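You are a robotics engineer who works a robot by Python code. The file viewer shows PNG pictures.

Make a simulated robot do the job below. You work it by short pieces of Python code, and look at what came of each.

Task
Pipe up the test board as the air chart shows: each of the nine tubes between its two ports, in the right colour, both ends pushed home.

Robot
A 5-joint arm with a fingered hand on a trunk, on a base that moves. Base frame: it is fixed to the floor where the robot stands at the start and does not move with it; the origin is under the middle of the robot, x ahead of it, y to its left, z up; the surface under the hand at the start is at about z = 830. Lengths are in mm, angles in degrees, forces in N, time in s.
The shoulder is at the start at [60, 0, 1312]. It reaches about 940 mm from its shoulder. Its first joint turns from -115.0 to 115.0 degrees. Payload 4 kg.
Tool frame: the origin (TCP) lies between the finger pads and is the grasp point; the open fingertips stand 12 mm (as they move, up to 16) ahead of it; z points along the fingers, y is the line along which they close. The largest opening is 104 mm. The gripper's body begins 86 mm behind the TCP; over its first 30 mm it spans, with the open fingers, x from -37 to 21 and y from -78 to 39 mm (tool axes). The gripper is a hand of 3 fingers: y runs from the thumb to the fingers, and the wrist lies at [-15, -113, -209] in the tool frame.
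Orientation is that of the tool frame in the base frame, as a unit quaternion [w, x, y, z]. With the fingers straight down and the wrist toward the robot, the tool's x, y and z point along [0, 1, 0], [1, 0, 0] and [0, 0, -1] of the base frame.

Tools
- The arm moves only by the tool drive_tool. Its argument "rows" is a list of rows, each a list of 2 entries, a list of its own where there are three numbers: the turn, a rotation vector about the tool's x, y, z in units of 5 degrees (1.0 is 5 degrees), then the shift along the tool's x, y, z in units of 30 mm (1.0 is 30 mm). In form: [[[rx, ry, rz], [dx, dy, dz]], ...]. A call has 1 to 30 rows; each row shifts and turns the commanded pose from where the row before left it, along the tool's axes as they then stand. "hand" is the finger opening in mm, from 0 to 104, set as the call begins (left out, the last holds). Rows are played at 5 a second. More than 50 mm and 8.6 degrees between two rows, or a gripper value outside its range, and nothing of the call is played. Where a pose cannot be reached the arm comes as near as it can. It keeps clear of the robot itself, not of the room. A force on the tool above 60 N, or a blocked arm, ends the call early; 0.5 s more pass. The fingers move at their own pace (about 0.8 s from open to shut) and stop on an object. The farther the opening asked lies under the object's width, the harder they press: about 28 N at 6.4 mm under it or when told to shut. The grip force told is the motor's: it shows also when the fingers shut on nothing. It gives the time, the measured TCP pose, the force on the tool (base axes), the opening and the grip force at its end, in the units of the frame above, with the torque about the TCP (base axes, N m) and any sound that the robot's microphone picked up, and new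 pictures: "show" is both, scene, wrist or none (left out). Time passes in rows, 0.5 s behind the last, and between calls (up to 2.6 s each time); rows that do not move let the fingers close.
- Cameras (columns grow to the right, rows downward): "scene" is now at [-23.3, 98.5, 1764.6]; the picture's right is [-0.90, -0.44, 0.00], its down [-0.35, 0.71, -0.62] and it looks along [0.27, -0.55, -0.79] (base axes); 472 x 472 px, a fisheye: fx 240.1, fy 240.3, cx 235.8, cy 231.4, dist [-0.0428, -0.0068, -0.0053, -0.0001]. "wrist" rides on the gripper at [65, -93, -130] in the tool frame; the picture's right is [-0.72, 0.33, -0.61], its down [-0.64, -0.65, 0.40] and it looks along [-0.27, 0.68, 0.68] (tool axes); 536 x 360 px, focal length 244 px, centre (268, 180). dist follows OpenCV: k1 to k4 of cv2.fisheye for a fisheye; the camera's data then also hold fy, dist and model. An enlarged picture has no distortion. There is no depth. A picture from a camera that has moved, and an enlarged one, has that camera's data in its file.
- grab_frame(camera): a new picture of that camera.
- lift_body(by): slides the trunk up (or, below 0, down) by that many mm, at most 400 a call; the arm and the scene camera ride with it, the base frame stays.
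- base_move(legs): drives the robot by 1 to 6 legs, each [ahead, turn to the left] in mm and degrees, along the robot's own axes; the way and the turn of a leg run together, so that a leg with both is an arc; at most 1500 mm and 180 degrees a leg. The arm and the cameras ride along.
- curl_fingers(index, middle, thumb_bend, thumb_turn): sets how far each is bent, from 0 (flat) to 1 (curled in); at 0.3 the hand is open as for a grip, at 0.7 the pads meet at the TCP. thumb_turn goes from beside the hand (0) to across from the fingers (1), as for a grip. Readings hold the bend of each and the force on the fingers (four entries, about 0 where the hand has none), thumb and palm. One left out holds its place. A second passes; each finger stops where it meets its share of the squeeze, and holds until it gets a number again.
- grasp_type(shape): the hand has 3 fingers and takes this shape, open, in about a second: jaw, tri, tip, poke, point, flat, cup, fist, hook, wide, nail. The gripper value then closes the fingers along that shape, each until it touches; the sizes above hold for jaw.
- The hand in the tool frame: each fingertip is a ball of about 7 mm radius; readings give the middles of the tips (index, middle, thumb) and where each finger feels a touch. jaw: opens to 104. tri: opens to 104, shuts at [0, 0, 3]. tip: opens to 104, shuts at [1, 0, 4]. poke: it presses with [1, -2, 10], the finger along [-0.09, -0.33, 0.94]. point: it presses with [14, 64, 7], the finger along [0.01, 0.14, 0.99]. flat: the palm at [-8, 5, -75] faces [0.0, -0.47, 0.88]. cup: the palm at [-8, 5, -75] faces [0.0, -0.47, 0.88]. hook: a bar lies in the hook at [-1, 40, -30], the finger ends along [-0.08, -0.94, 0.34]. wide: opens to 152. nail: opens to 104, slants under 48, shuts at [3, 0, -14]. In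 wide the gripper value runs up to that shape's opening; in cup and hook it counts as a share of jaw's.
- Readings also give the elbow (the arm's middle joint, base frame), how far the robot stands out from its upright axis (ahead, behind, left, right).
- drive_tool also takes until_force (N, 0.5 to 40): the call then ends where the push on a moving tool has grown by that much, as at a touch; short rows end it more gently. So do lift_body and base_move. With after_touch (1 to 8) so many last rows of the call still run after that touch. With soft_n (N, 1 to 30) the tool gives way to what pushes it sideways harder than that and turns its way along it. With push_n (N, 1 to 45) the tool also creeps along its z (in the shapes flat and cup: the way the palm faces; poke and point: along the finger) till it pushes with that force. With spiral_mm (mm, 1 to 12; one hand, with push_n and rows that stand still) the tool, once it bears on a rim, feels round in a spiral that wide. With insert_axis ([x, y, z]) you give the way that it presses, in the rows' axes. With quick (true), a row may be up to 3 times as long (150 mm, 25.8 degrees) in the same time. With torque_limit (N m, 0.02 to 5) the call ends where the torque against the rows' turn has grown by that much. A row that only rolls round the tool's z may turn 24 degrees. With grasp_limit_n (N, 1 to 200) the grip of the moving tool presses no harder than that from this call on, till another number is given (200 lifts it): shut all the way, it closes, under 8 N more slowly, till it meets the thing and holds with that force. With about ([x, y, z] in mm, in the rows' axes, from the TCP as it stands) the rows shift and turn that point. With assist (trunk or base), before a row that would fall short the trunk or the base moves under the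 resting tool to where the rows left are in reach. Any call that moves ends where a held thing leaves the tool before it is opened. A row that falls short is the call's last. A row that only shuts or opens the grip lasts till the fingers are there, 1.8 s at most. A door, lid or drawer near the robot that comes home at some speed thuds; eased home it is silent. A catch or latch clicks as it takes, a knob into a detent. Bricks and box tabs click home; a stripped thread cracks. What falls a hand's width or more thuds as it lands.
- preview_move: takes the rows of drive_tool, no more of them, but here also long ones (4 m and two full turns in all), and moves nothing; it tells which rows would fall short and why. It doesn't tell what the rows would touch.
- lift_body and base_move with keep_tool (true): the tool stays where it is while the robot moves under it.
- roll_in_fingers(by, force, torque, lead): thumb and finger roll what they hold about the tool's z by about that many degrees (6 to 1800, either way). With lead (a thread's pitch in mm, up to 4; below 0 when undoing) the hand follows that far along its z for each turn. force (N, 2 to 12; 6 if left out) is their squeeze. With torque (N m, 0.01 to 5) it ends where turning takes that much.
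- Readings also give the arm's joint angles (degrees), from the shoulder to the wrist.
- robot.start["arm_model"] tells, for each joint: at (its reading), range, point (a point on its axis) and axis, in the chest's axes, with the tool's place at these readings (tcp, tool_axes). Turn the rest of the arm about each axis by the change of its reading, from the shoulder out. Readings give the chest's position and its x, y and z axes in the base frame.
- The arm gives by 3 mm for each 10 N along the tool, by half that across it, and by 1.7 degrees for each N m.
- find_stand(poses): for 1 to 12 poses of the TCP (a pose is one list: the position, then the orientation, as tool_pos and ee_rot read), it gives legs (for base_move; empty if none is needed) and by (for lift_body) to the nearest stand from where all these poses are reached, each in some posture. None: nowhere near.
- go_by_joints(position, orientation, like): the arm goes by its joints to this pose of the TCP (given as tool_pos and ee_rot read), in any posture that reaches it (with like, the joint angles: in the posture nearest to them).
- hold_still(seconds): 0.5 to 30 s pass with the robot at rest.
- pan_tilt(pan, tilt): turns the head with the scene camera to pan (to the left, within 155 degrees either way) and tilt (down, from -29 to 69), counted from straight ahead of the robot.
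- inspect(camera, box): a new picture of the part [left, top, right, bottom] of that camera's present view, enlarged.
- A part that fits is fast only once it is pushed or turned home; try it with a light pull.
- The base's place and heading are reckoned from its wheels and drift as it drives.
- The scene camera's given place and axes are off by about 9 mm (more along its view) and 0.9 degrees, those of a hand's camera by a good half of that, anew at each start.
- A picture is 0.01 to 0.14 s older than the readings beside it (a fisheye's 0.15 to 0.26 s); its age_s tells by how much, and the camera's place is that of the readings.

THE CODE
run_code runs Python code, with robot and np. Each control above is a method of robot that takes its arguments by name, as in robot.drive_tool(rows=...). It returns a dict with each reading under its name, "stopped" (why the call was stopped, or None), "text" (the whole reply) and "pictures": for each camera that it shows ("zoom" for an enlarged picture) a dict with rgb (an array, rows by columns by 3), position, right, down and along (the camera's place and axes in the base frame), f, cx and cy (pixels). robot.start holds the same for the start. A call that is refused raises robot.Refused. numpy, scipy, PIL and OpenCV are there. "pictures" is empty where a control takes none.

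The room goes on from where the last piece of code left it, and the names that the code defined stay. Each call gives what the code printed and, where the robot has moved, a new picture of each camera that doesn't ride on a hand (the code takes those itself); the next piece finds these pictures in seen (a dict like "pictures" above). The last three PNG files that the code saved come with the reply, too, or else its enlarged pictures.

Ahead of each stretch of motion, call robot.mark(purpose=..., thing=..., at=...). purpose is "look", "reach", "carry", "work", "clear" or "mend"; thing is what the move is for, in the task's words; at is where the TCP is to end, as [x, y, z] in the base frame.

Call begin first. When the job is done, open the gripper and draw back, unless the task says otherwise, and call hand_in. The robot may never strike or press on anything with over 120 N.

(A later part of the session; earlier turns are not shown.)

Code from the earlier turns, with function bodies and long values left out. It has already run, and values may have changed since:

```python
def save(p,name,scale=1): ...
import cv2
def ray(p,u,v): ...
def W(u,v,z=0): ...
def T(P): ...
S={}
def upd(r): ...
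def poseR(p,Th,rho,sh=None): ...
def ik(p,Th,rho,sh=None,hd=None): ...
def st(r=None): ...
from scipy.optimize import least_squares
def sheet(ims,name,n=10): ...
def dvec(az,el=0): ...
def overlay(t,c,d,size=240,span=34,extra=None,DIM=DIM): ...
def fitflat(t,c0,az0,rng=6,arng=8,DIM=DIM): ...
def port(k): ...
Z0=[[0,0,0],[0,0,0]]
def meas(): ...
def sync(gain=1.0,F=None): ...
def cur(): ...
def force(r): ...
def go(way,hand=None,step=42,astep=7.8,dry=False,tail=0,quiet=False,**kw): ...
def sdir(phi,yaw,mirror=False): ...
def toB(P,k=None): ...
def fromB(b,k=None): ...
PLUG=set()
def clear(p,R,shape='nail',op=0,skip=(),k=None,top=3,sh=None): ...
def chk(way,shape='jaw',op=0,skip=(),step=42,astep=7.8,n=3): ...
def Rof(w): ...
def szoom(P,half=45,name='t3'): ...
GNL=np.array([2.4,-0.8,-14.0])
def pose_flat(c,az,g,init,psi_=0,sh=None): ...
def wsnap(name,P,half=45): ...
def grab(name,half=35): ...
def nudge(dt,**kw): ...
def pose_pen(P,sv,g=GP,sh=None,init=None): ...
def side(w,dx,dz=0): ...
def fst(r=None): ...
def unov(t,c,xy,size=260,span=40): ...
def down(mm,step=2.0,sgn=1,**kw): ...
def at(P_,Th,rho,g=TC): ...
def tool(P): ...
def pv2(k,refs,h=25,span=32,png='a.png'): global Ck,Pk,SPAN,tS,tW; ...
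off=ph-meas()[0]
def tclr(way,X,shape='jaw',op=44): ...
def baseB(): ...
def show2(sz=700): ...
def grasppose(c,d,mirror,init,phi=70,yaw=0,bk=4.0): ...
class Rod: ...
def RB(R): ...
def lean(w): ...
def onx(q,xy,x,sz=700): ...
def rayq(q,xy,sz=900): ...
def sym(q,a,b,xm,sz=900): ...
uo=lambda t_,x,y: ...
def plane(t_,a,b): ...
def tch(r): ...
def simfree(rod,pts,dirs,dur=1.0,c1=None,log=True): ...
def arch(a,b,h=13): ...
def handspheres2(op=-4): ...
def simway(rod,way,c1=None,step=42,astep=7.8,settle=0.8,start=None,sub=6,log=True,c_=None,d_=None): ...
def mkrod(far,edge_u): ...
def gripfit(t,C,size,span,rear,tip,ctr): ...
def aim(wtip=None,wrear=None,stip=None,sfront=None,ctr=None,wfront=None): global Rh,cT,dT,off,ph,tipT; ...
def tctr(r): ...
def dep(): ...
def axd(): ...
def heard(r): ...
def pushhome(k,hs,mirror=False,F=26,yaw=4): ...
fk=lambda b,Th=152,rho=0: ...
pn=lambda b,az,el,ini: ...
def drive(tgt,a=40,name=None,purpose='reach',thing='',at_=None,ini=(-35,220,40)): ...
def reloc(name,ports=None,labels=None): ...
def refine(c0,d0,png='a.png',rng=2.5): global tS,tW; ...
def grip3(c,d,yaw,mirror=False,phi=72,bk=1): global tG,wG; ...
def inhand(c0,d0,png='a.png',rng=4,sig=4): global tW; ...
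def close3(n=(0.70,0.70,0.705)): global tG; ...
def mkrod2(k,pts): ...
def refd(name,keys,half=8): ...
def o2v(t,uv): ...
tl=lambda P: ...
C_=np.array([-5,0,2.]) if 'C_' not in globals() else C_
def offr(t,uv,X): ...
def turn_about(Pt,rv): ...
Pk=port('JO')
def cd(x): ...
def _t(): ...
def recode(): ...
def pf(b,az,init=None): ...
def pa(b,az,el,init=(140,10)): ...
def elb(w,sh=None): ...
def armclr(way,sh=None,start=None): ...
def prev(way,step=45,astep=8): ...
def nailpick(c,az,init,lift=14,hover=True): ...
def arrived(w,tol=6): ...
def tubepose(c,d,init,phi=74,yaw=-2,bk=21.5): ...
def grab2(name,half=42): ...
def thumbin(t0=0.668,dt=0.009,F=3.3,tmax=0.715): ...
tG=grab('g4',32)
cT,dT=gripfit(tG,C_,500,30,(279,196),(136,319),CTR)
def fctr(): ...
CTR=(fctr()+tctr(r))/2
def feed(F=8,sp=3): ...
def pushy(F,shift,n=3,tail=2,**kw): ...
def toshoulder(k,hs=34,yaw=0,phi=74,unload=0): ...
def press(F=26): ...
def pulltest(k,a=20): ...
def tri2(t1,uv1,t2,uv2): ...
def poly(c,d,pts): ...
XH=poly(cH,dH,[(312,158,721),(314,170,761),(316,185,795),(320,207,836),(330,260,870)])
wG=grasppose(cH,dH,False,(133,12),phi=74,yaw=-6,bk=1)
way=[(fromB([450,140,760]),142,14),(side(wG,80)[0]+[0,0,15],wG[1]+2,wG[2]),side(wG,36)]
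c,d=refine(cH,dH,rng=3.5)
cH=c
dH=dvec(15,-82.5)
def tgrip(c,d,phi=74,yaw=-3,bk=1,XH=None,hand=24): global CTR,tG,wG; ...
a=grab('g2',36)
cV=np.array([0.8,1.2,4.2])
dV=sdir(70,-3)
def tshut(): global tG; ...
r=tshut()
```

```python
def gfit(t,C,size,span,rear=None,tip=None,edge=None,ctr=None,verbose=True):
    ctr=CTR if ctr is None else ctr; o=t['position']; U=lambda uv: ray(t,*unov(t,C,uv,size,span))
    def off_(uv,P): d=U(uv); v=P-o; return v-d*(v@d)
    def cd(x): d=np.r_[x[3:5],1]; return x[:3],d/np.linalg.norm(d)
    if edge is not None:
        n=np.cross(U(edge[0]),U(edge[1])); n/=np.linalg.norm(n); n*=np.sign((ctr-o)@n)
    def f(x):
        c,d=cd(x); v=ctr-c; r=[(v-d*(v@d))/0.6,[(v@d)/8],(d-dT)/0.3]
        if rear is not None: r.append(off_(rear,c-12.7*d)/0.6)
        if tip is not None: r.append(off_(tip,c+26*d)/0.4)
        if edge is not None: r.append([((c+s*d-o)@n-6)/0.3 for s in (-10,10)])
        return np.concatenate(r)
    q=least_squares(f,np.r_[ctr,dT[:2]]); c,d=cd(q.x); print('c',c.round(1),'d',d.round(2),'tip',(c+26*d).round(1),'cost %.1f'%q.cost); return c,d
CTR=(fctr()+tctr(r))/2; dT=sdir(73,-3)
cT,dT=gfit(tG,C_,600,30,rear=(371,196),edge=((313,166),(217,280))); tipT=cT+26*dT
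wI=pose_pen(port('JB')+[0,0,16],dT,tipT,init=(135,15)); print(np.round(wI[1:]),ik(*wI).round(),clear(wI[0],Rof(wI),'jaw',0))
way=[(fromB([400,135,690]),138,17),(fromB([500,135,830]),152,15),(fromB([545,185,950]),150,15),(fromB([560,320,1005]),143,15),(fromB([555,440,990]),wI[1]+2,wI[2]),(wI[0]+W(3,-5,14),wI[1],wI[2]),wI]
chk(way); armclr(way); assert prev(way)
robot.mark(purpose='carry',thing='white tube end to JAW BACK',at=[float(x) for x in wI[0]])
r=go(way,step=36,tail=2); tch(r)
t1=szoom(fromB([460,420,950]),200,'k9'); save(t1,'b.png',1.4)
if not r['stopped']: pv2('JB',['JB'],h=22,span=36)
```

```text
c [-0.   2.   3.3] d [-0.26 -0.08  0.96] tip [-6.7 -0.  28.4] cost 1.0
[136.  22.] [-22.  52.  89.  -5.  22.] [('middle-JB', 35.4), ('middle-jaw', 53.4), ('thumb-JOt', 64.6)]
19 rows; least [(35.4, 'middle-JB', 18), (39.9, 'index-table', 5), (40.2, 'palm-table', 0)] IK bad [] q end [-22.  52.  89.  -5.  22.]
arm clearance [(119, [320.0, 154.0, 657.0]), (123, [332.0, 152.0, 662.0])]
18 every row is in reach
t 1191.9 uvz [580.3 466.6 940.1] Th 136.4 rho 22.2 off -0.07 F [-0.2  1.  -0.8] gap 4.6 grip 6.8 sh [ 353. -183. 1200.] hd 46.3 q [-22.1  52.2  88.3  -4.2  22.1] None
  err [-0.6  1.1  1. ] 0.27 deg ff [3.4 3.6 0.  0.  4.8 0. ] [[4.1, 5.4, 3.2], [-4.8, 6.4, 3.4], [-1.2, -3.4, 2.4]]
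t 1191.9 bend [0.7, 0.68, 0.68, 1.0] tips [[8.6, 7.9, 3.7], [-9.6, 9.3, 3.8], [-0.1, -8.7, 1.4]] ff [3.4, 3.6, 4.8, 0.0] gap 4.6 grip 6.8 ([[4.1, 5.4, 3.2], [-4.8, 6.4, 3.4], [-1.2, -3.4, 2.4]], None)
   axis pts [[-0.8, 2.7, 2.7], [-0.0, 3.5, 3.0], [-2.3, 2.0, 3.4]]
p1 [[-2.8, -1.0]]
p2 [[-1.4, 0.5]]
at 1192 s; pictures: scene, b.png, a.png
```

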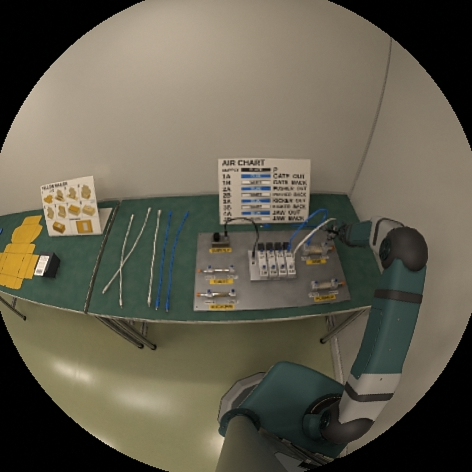

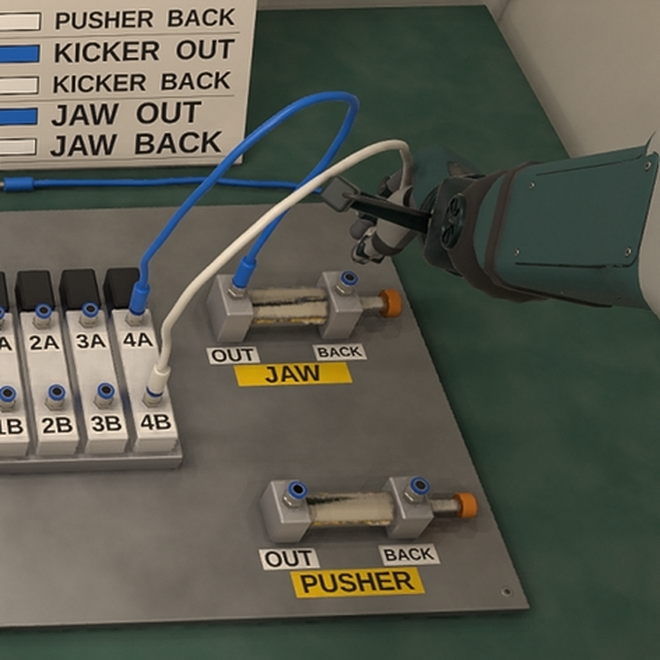

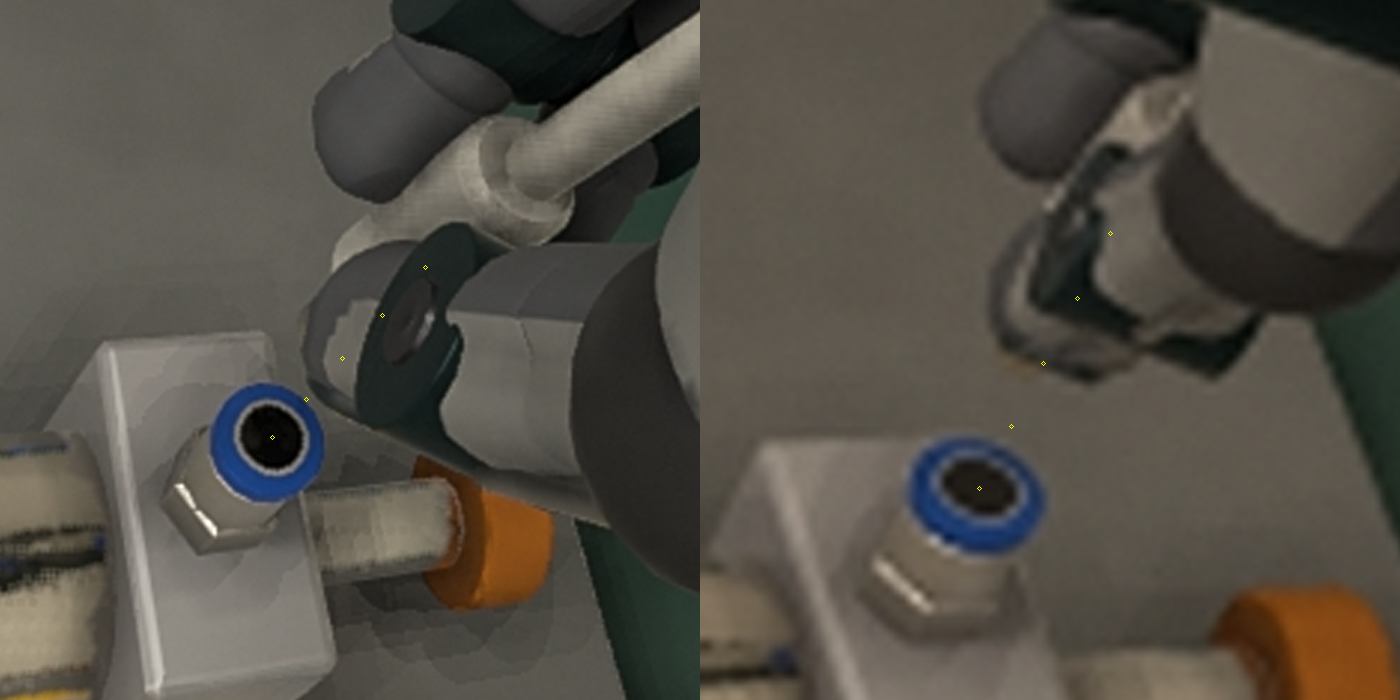

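```python
CTR=(fctr()+tctr(r))/2
aim(wtip=(325,327),wrear=(523,180),stip=(1032,352))
w=pose_pen(Pk-off+[0,0,4],dT,tipT,init=cur()[1:]); print(np.round(w[1:]),clear(w[0],Rof(w),'jaw',0,skip=('JB',)))
r=go([w],step=5,astep=3); tch(r)
pv2('JB',['JB'],h=12,span=28)
```

```text
cT [-1.   2.6  3.2] dT [-0.16 -0.02  0.99] tip-port [ 1.9  5.1 15.3] lean [-0.05  0.1  -0.99] off [ 2.5  1.4 -1.9] cost 1.3
[141.  15.] [('middle-jaw', 43.7), ('thumb-JO', 61.3), ('thumb-JOt', 62.9)]
t 1193.4 uvz [577.6 463.  927.4] Th 140.9 rho 14.7 off 0.05 F [-1.1 -0.1 -0.1] gap 4.6 grip 6.6 sh [ 353. -183. 1200.] hd 46.3 q [-22.7  53.9  84.5   2.4  14.9] None
  err [-0.7 -0.7 -1.3] 0.14 deg ff [3.4 3.6 0.  0.  4.8 0.1] [[4.2, 5.0, 2.8], [-4.6, 5.6, 3.8], [-0.3, -3.8, 3.4]]
t 1193.4 bend [0.7, 0.68, 0.68, 1.0] tips [[8.6, 7.9, 3.7], [-9.6, 9.3, 3.8], [-0.1, -8.7, 1.4]] ff [3.4, 3.6, 4.8, 0.1] gap 4.6 grip 6.6 ([[4.2, 5.0, 2.8], [-4.6, 5.6, 3.8], [-0.3, -3.8, 3.4]], None)
   axis pts [[-0.4, 2.0, 1.9], [-0.1, 2.3, 3.8], [-0.5, 1.4, 5.5]]
p1 []
p2 []
at 1194 s; pictures: scene, b.png, a.png
```

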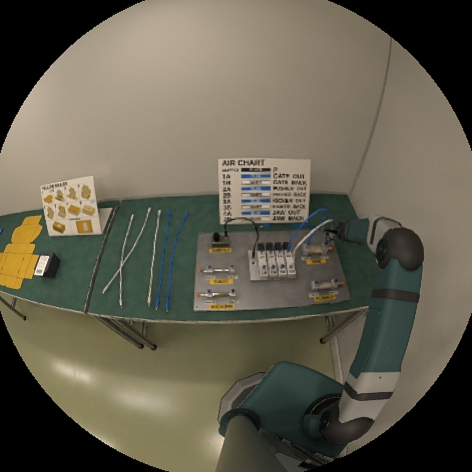

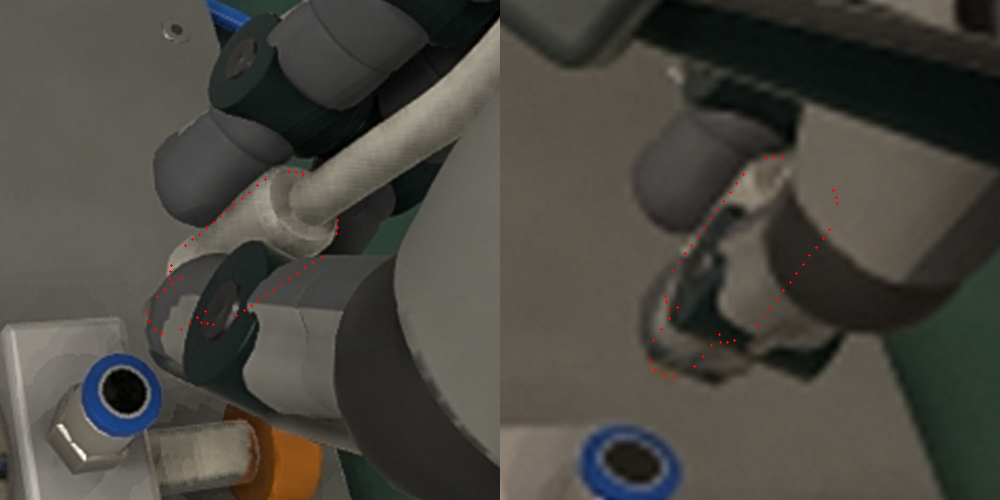

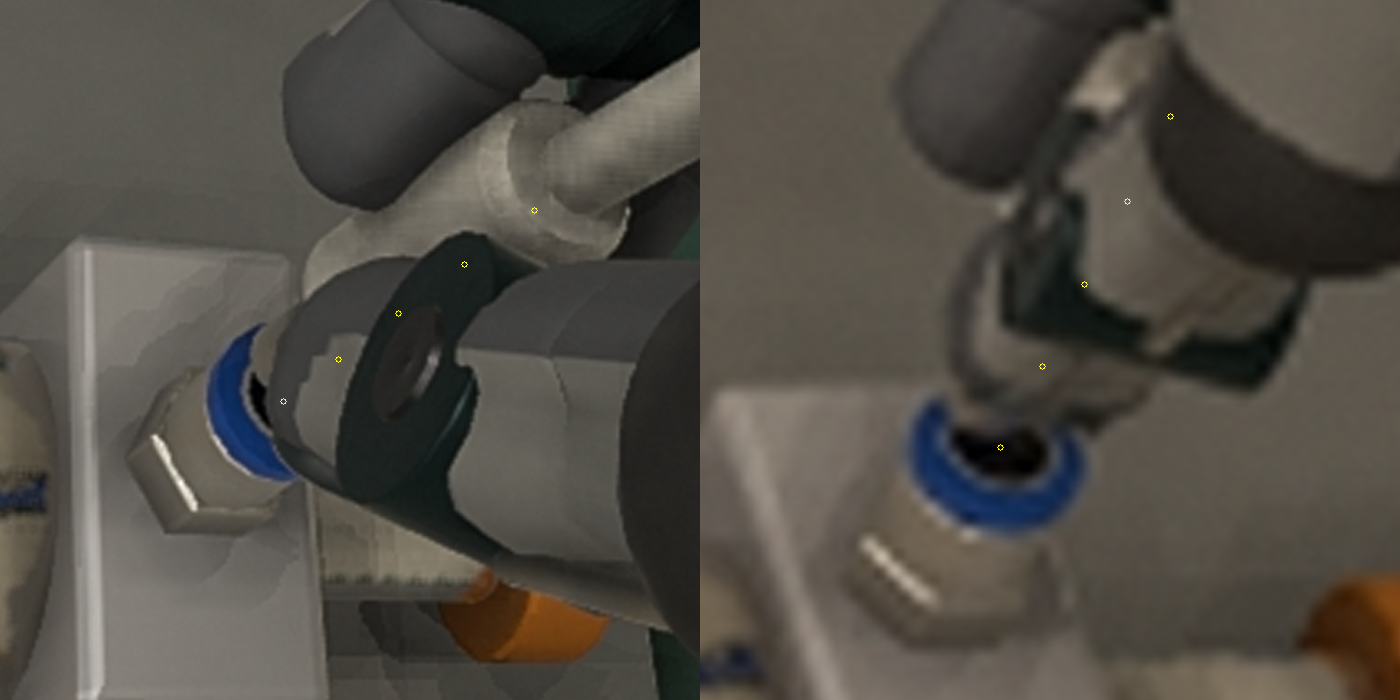

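```python
CTR=(fctr()+tctr(r))/2
aim(wtip=(288,354),wrear=(556,178),stip=(990,398))
def feedin(k,h0=1.5):
    w=pose_pen(Pk-off+[0,0,h0],dT,tipT,init=cur()[1:]); print(np.round(w[1:]),T(w[0]-S['p']).round(1))
    robot.mark(purpose='work',thing='tube into '+k,at=[float(x) for x in w[0]-[0,0,14]])
    r=go([w],step=3,astep=2,quiet=True)
    r=down(8,2,until_force=2.5); print(dep(),T(force(r)).round(1),r['stopped']); fst(r); return r
r=feedin('JB')
pv2('JB',[],h=12,span=28)
```

```text
cT [-0.4  2.8  3.7] dT [-0.12 -0.01  0.99] tip-port [-2.1  1.4  5.5] lean [-0.03  0.04 -1.  ] off [2.3 1.9 1.3] cost 3.3
[142.  11.] [ 0.7  0.4 -3.5]
[-0.4  0.6  0.1] [1.3 0.1 0.1] stopped in row 3: the force on the tool changed by as much as was asked; the commanded pose now lies on the row's line, as far along as the tool got
t 1196.3 bend [0.7, 0.69, 0.68, 1.0] tips [[9.3, 6.9, 2.8], [-9.6, 9.3, 3.8], [0.1, -10.2, 3.1]] ff [4.3, 5.4, 6.2, 0.0] gap 5.5 grip 7.0 ([[4.2, 3.8, 2.6], [-5.0, 5.6, 6.3], [-0.1, -3.9, 3.4]], "stopped in row 3: the force on the tool changed by as much as was asked; the commanded pose now lies on the row's line, as far along as the tool got")
p1 []
p2 []
at 1196 s; pictures: scene, b.png, a.png
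```

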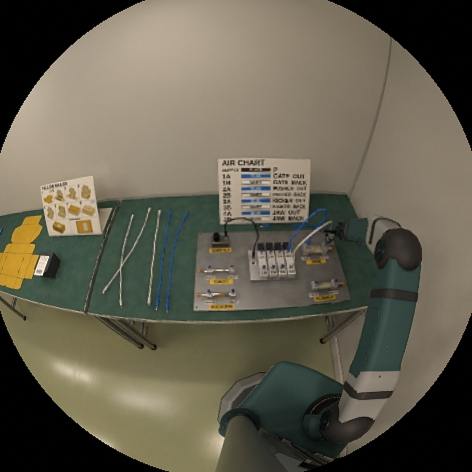

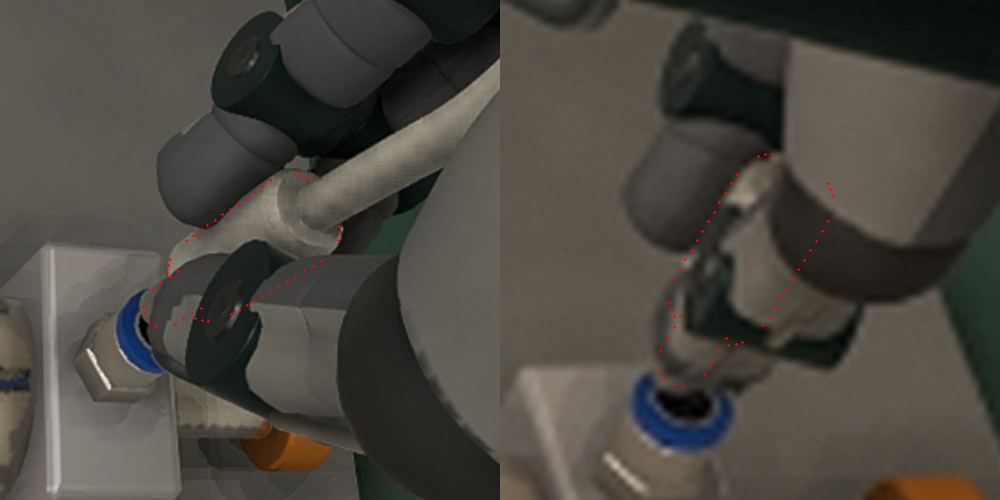

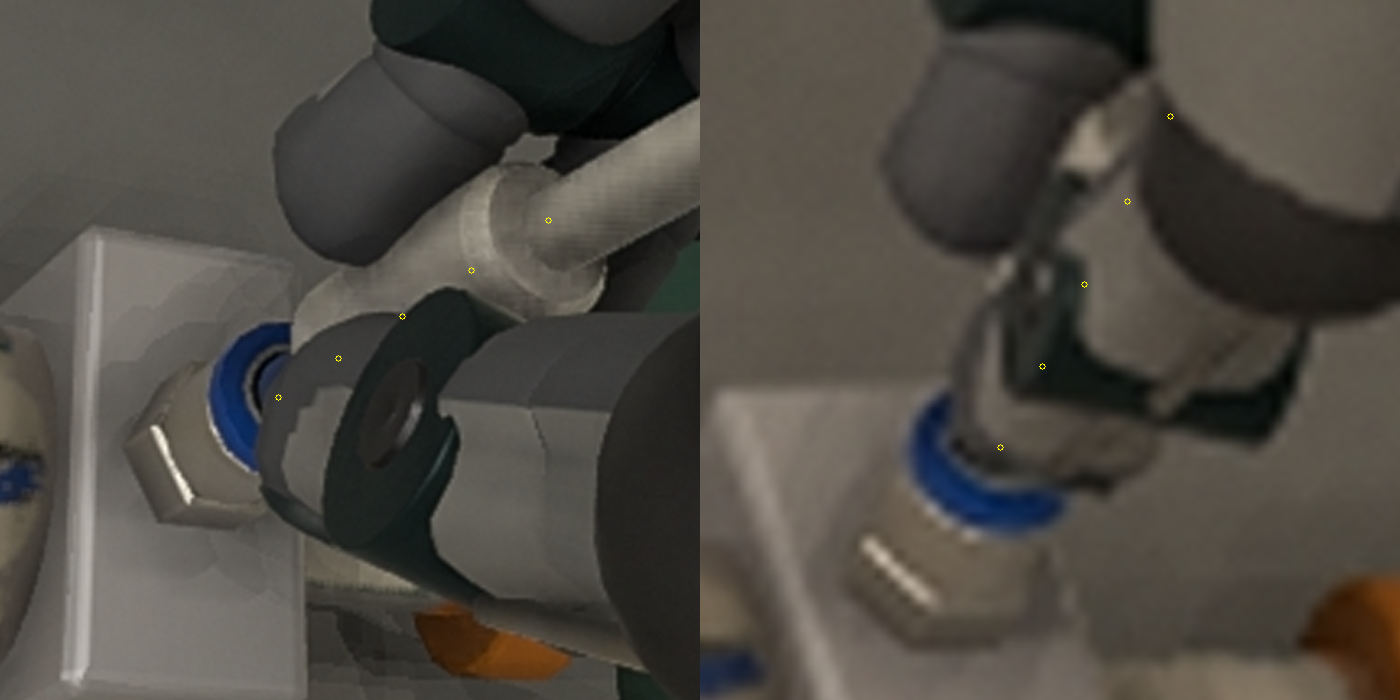

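```python
r=pushy(6,W(-0.6,-0.7,0),n=2,tail=4,grasp_limit_n=10)
pv2('JB',[],h=12,span=28)
```

```text
[-0.5 -0.1 -3. ] [ 1.2 -1.1  2.4] None []
t 1197.8 bend [0.7, 0.68, 0.69, 1.0] tips [[9.3, 6.9, 2.8], [-9.6, 9.3, 3.8], [0.8, -9.6, 3.2]] ff [5.0, 6.6, 8.8, 0.1] gap 4.1 grip 9.9 ([[5.4, 3.7, 2.6], [-5.2, 5.1, 7.2], [-0.3, -3.8, 2.9]], None)
p1 []
p2 []
at 1198 s; pictures: scene, a.png
```

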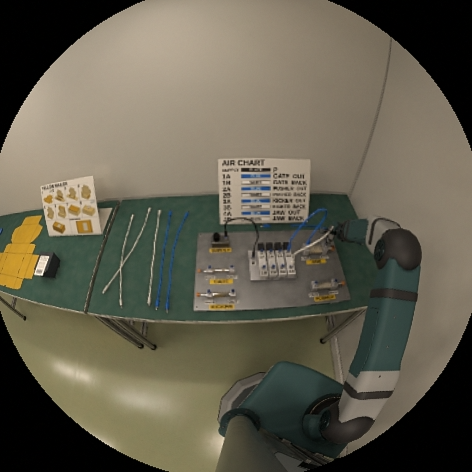

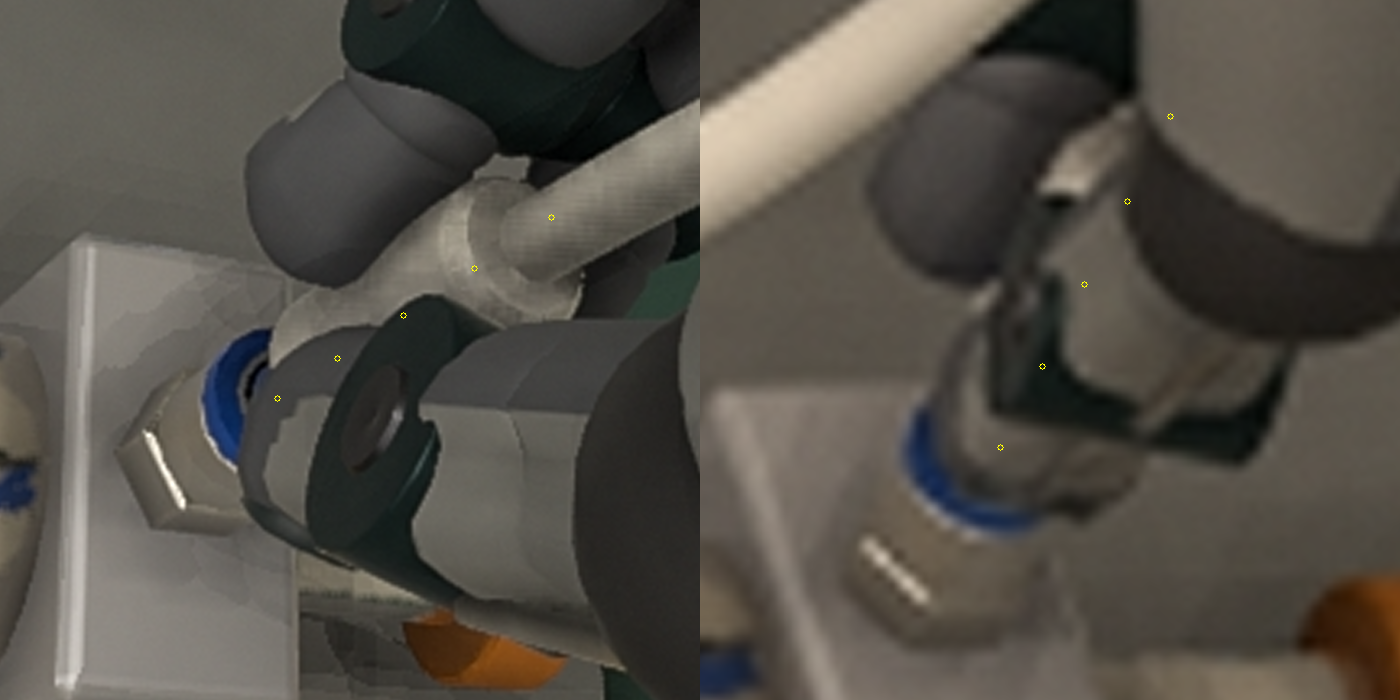

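```python
r=pushy(10,W(0.2,-0.4,0),n=2,tail=5,grasp_limit_n=11)
pv2('JB',[],h=12,span=28)
```

```text
[-0.5  0.6 -6.1] [-0.6  0.7  9. ] None []
t 1199.7 bend [0.7, 0.68, 0.69, 1.0] tips [[9.3, 6.9, 2.8], [-9.2, 9.9, 4.2], [-0.7, -8.3, 2.3]] ff [7.0, 8.4, 11.4, 0.1] gap 4.3 grip 11.0 ([[5.5, 5.5, 2.4], [-4.4, 7.4, 6.5], [0.0, -3.4, 3.5]], None)
p1 []
p2 []
at 1200 s; pictures: scene, a.png
```

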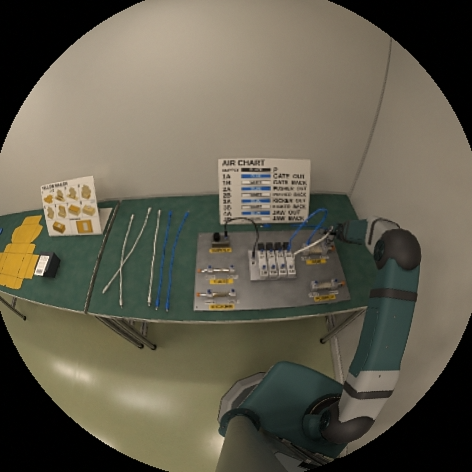

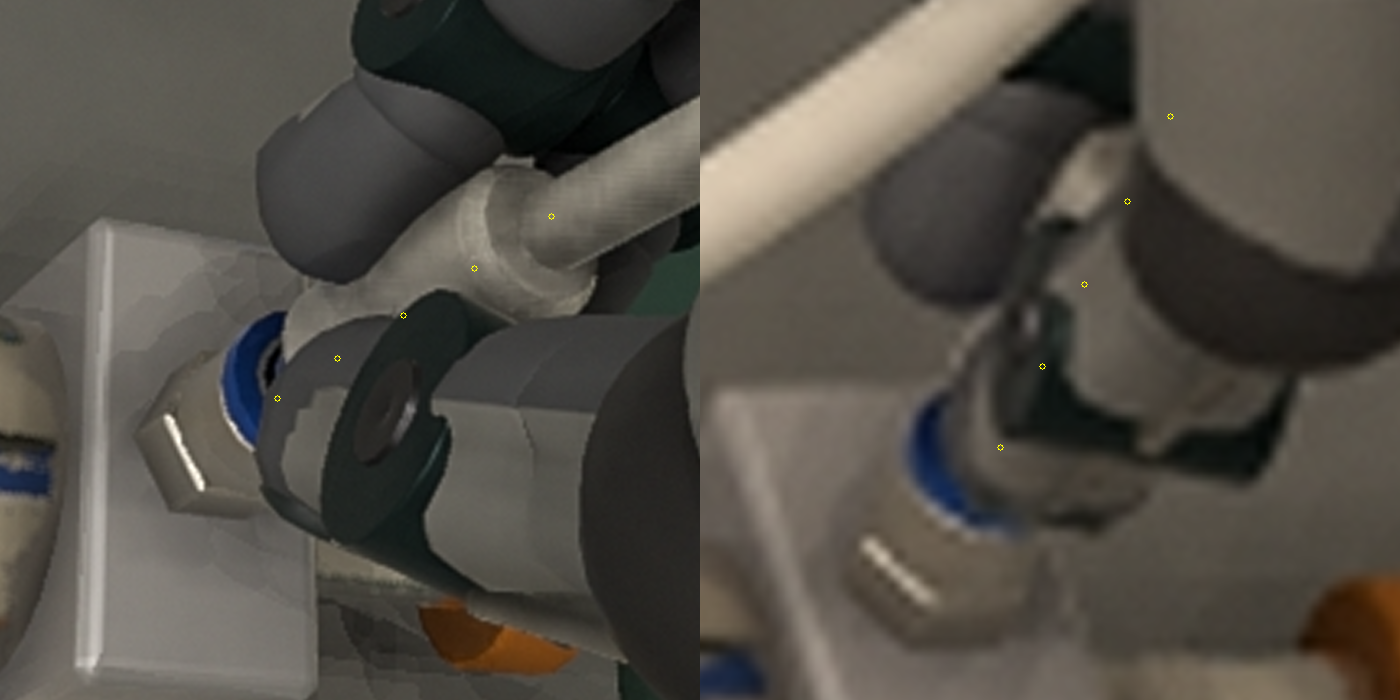

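```python
r=pushy(17,W(0,-0.3,0),n=2,tail=5,grasp_limit_n=15)
pv2('JB',[],h=12,span=28)
```

```text
[ 0.4  0.8 -7.6] [-1.2 -1.1 15.2] None []
t 1201.3 bend [0.7, 0.68, 0.69, 1.0] tips [[8.6, 5.9, 2.6], [-9.2, 9.9, 4.2], [-0.7, -8.3, 2.3]] ff [10.2, 11.0, 16.5, 0.0] gap 3.5 grip 15.0 ([[5.4, 5.6, 3.6], [-5.3, 7.6, 7.6], [0.1, -3.0, 3.6]], None)
p1 []
p2 []
at 1201 s; pictures: scene, a.png
```

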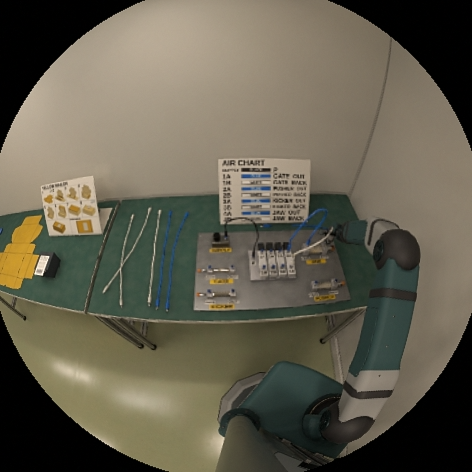

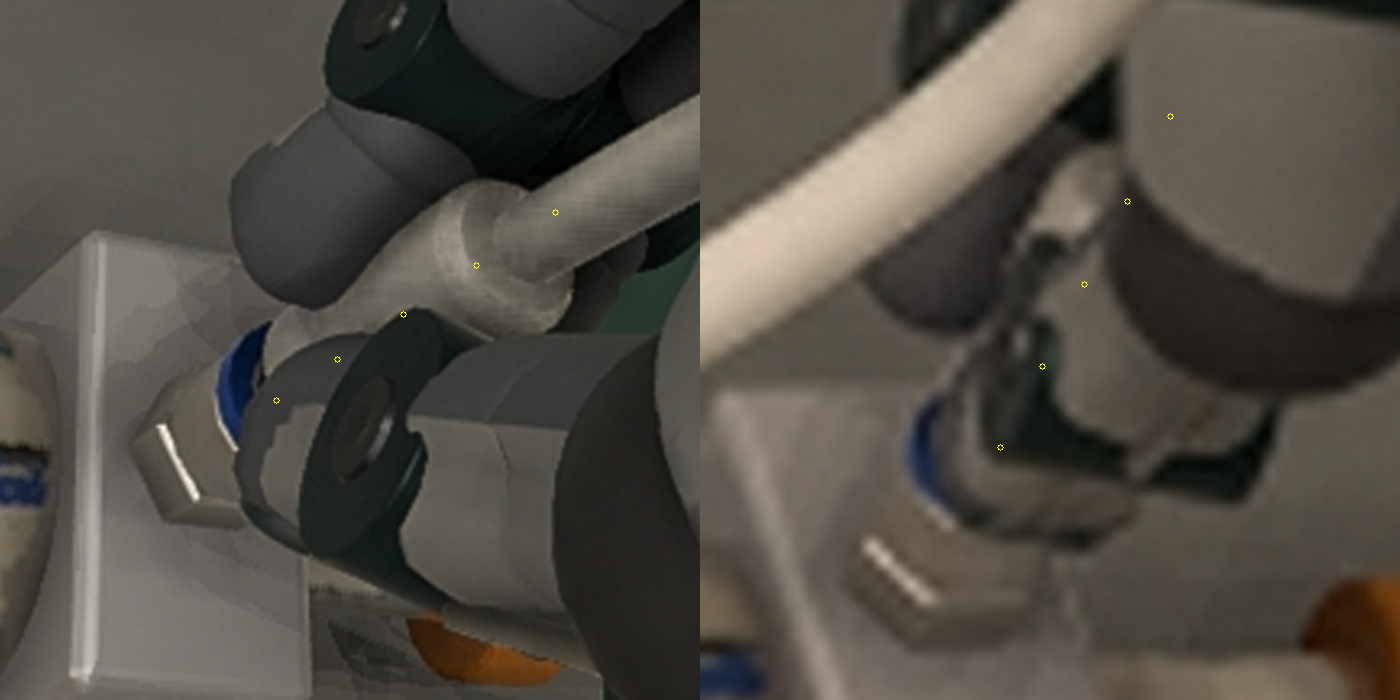

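```python
r=pushy(25,W(-0.6,-0.8,0),n=2,tail=5,grasp_limit_n=17)
pv2('JB',[],h=12,span=28)
```

```text
[ -0.1  -0.1 -16.6] [-2.5 -1.5 23.2] None ['heard: snap']
t 1202.9 bend [0.7, 0.7, 0.69, 1.0] tips [[8.8, 6.2, 3.5], [-9.5, 6.3, 2.8], [-1.6, -7.3, 1.7]] ff [16.3, 14.8, 20.0, 0.0] gap 4.5 grip 17.0 ([[4.9, 4.7, 2.5], [-6.3, 5.1, 4.6], [-0.6, -3.3, 2.6]], None)
p1 []
p2 []
at 1203 s; pictures: scene, a.png
```

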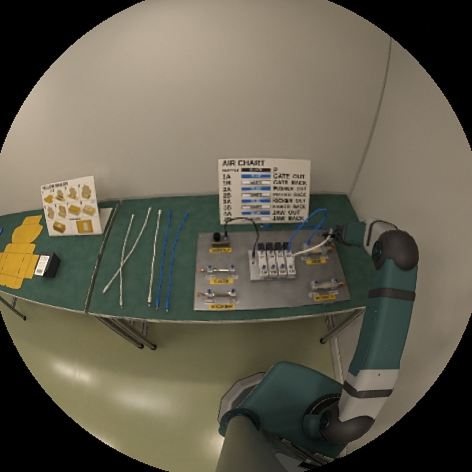

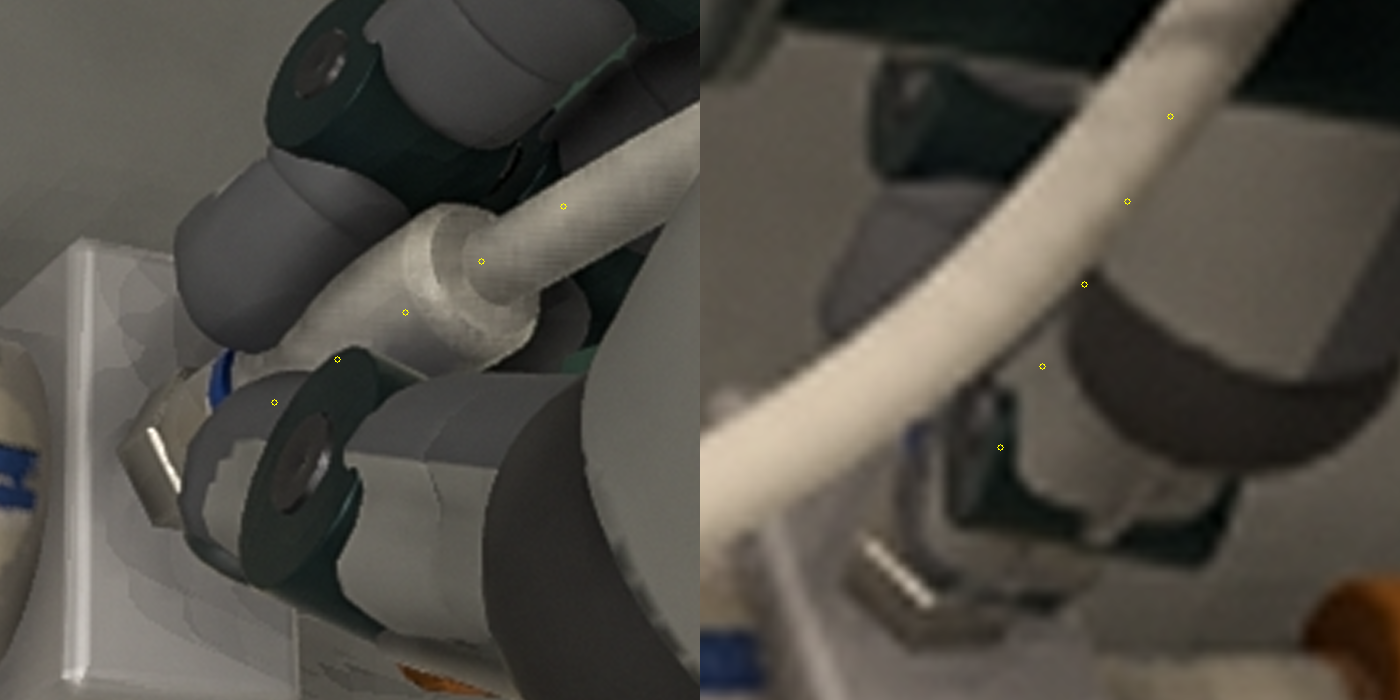

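```python
def pulltest(k,a=14):
    robot.mark(purpose='work',thing='tube at %s: light pull test'%k,at=[float(x) for x in S['p']+[0,0,6]])
    z0=S['p'][2]; r=down(-a,3.5,tail=1,grasp_limit_n=12); print('pull dz %.1f'%(S['p'][2]-z0),T(force(r)).round(1),r['stopped'])
    if force(r)[2]>-3.5:
        r=down(-14,2,until_force=max(1.5,4.5+force(r)[2])); print('pull dz %.1f'%(S['p'][2]-z0),T(force(r)).round(1),r['stopped'])
    fst(r); t_=wsnap('p1',Pk+[0,0,15],26); return overlay(t_,Pk+[0,0,15],None,500,26)
im=pulltest('JB'); PLUG.add('JB')
t1=szoom(fromB([480,430,980]),150,'k9'); w=robot.grab_frame(camera='wrist')['pictures']['wrist']; save(w,'w.png',1.4)
sheet([cv2.resize(im,(700,700)),cv2.resize(np.asarray(t1['rgb']),(700,700),interpolation=cv2.INTER_CUBIC)],'a.png',2)
```

```text
pull dz 2.0 [1.6 0.4 1.5] None
pull dz 2.6 [ 1.2 -1.7 -3.5] stopped in row 4: the force on the tool changed by as much as was asked; the commanded pose now lies on the row's line, as far along as the tool got
t 1205.3 bend [0.68, 0.69, 0.69, 1.0] tips [[9.3, 8.0, 3.9], [-9.0, 7.7, 4.5], [0.0, -8.3, 2.5]] ff [10.6, 12.3, 9.4, 0.1] gap 1.4 grip 12.5 ([[4.8, 5.8, 4.2], [-6.0, 5.7, 6.8], [0.1, -2.4, 1.6]], "stopped in row 4: the force on the tool changed by as much as was asked; the commanded pose now lies on the row's line, as far along as the tool got")
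at 1205 s; pictures: scene, w.png, a.png
```

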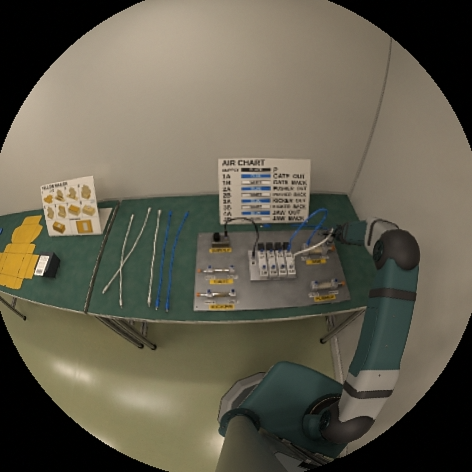

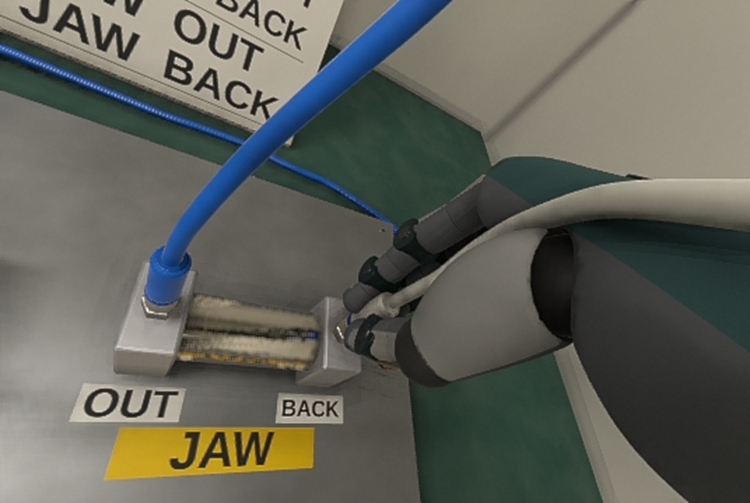

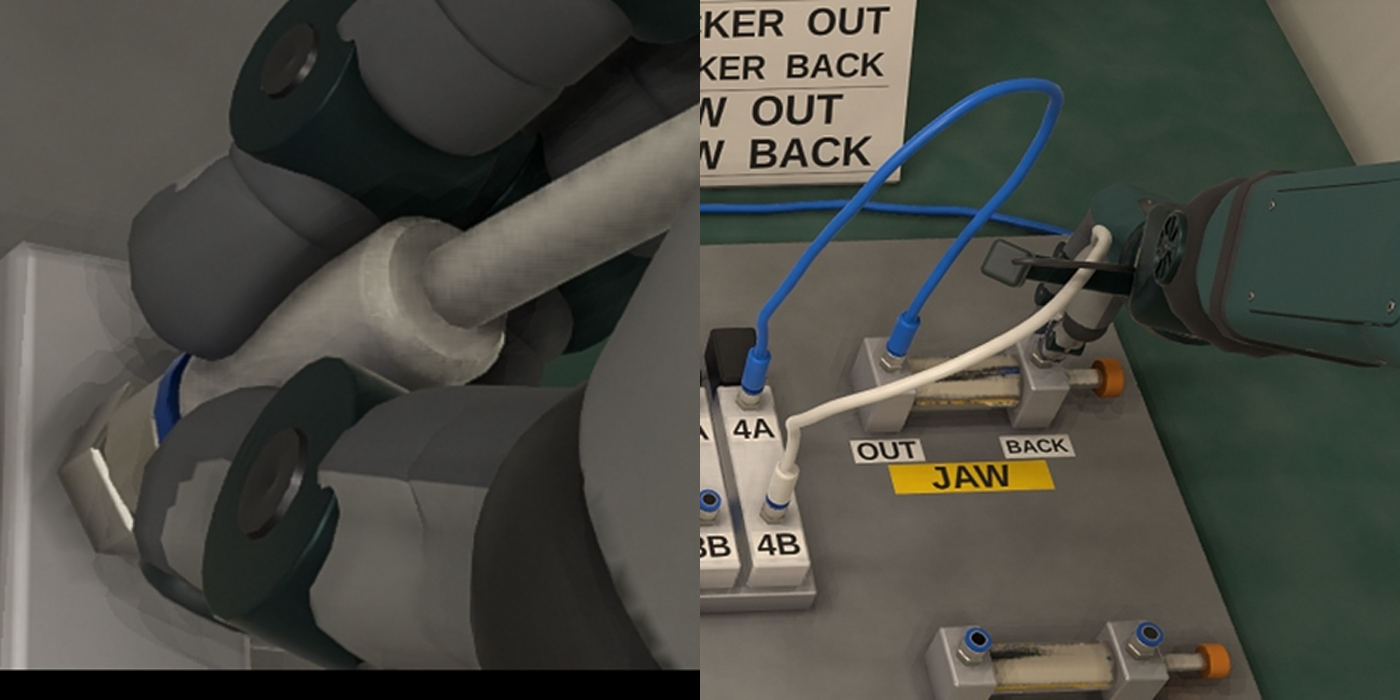

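```python
robot.mark(purpose='clear',thing='white tube at JAW BACK',at=[float(x) for x in fromB([690,480,1020])])
r=upd(robot.drive_tool(rows=[Z0]*2,hand=34,grasp_limit_n=200)); sync()
w0=cur(); way=[(side(w0,28)[0]+[0,0,8],w0[1],w0[2]),(w0[0]+W(95,0,32),w0[1],w0[2]-10),(w0[0]+W(140,-3,55),w0[1],w0[2]-14)]
chk(way,'jaw',34,skip=('JB',))
r=go(way,step=9,astep=3,until_force=4,tail=0)
t1=szoom(fromB([540,450,960]),230,'k9'); save(t1,'s.png',1.6)
c0=fromB([750,532,837.5]); tS=szoom(c0,45,'f2'); c1,az1,sc=fitflat(tS,c0,-40,rng=12,arng=20); print(toB(c1).round(1),az1,sc); sheet([overlay(tS,c1,dvec(az1),400,50)],'a.png',1)
```

```text
5 rows; least [(26.1, 'middle-jaw', 0), (40.8, 'index-jaw', 1), (59.4, 'thumb-jaw', 2)] IK bad [] q end [-13.  59.  66.  18.  -3.]
t 1211.9 uvz [688.4 456.4 938.6] Th 141.2 rho -0.7 off -0.07 F [ 3.   1.7 -2.9] gap 33.6 grip 0.1 sh [ 352. -183. 1200.] hd 46.3 q [-14.8  58.2  72.3  10.6  -0.7] stopped in row 14: the force on the tool changed by as much as was asked; the commanded pose now lies on the row's line, as far along as the tool got
  err [-29.2  -2.6 -24.6] 1.83 deg ff [0.  0.  0.  0.1 0.1 0.1] 
[749.6 529.4 837.5] -39.005496169722576 1.139075306598153
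at 1212 s; pictures: scene, s.png, a.png
```

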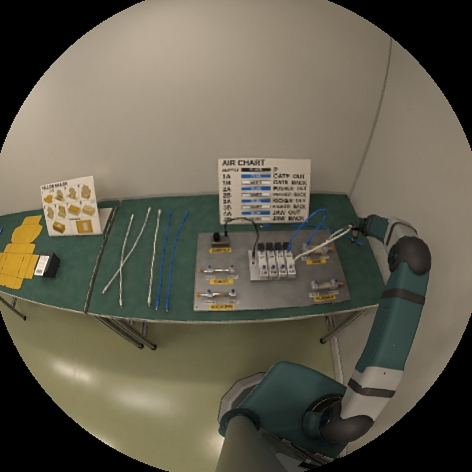

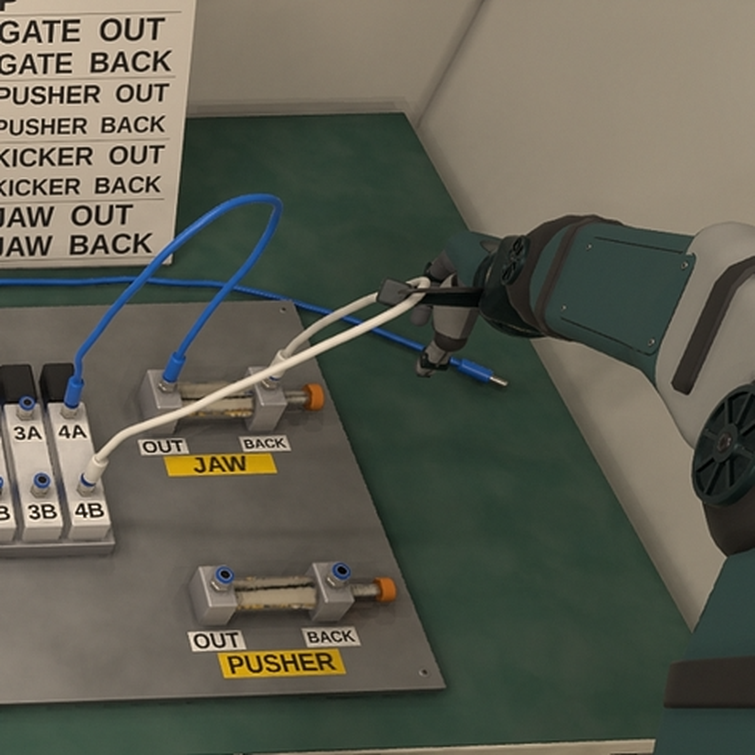

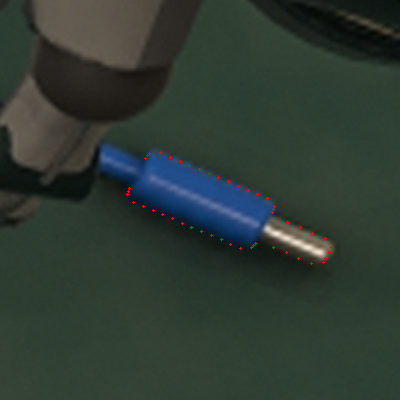

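```python
CAM=np.array([66,-96,-135.]); sync()
p,R=meas(); print('camera now',toB(p+R@CAM).round())
for rho,Th,cb in ((-25,141,[535,385,1035]),(-45,141,[520,385,985]),(-55,145,[520,380,975])):
    w=at(fromB(cb),Th,rho,CAM); print(rho,toB(w[0]).round(),ik(*w).round(),clear(w[0],Rof(w),'jaw',34))
way=[at(fromB([540,385,1040]),141,-20,CAM),at(fromB([525,385,990]),141,-42,CAM)]
chk(way,'jaw',34)
robot.mark(purpose='mend',thing='white tube caught on the hand camera',at=[float(x) for x in way[-1][0]])
r=go(way,step=14,astep=5)
t1=szoom(fromB([520,430,980]),170,'k9'); save(t1,'s.png',1.6)
```

```text
camera now [ 547.  425. 1070.]
-25 [642. 471. 921.] [-16.  58.  77.   7. -25.] [('palm-JBt', 52.3), ('index-jaw', 58.1), ('index-board', 73.9)]
-45 [615. 497. 884.] [-20.  64.  72.   6. -45.] [('palm-JBt', -1.0), ('index-jaw', 13.7), ('palm-JB', 25.1)]
-55 [605. 496. 869.] [-21.  66.  69.  10. -55.] [('palm-JBt', -12.3), ('palm-JB', 2.5), ('index-jaw', 3.9)]
7 rows; least [(8.4, 'palm-JBt', 6), (15.8, 'palm-JBt', 5), (33.7, 'palm-JBt', 4)] IK bad [] q end [-19.  63.  72.   6. -42.]
t 1214.3 uvz [654.3 466.2 888.4] Th 141.6 rho -41.1 off -0.08 F [ 0.  -0.4  0.1] gap 33.6 grip 0.0 sh [ 353. -184. 1200.] hd 46.3 q [-19.8  63.3  71.5   6.8 -41. ] None
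  err [-7.9  3.   1.4] 0.84 deg ff [0. 0. 0. 0. 0. 0.]
at 1214 s; pictures: scene, s.png
```

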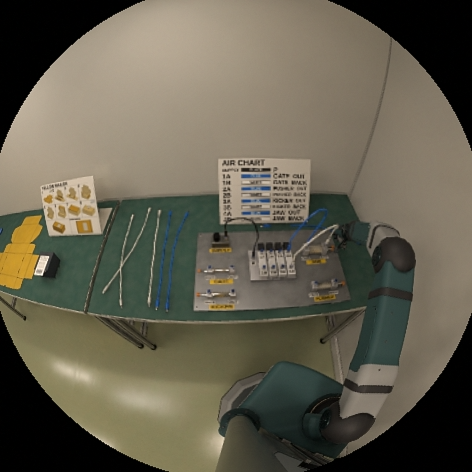

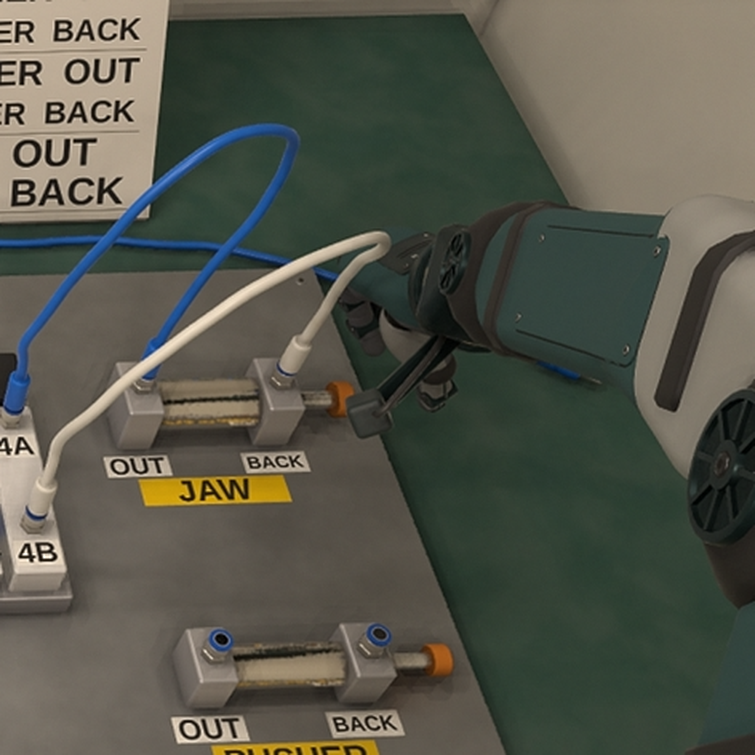

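```python
sync(); shL=S['sh']-[0,0,140]
for ps in (0,4,7):
    w=pose_flat(c1,az1,GNL,(140,0),psi_=ps,sh=shL); q_=ik(*w,sh=shL); print(ps,np.round(w[1:]),None if q_ is None else q_.round(),clear(w[0],poseR(*w,sh=shL)[0],'nail',23,top=2))
wF=pose_flat(c1,az1,GNL,(140,0),psi_=5,sh=shL)
way=[(fromB([690,470,900]),141,-36),(wF[0]+W(-15,-40,195),wF[1],wF[2])]
chk(way,'jaw',34); assert prev(way)
robot.mark(purpose='reach',thing='blue tube for 2A-PUSHER OUT',at=[float(x) for x in wF[0]])
r=go(way,step=36,quiet=True)
r=upd(robot.grasp_type(shape='nail'))
r=upd(robot.lift_body(by=-140)); sync(); st(r)
tW=wsnap('f1',c1,60); c2,az2,sc=fitflat(tW,c1,az1,rng=6,arng=8); print(T(c2-c1).round(1),az2,sc)
t1=szoom(fromB([560,520,900]),260,'k9'); sheet([overlay(tW,c2,dvec(az2),700,60),cv2.resize(np.asarray(t1['rgb']),(700,700),interpolation=cv2.INTER_CUBIC)],'a.png',2)
```

```text
0 [143.   6.] [-9. 78. 29. 37.  6.] [('index-table', -2.0), ('palm-wallR', 46.5)]
4 [139.   6.] [-9. 73. 40. 26.  6.] [('thumb-table', -2.5), ('palm-wallR', 49.8)]
7 [136.   6.] [-9. 71. 45. 20.  6.] [('thumb-table', -3.7), ('palm-wallR', 52.2)]
9 rows; least [(20.8, 'palm-JBt', 0), (48.7, 'index-table', 1), (59.3, 'middle-wallR', 8)] IK bad [] q end [-9. 57. 62. 19.  6.]
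9 every row is in reach
t 1220.2 uvz [777.5 453.4 880.3] Th 137.8 rho 5.8 off 0.03 F [ 0.9  1.  -0.3] gap 96.1 grip 0.1 sh [ 353. -183. 1063.] hd 46.3 q [-8.7 56.6 62.6 18.6  5.8] None
[-0.5  1.7  0. ] -39.27290594494618 1.2513306822378578
at 1222 s; pictures: scene, a.png
```

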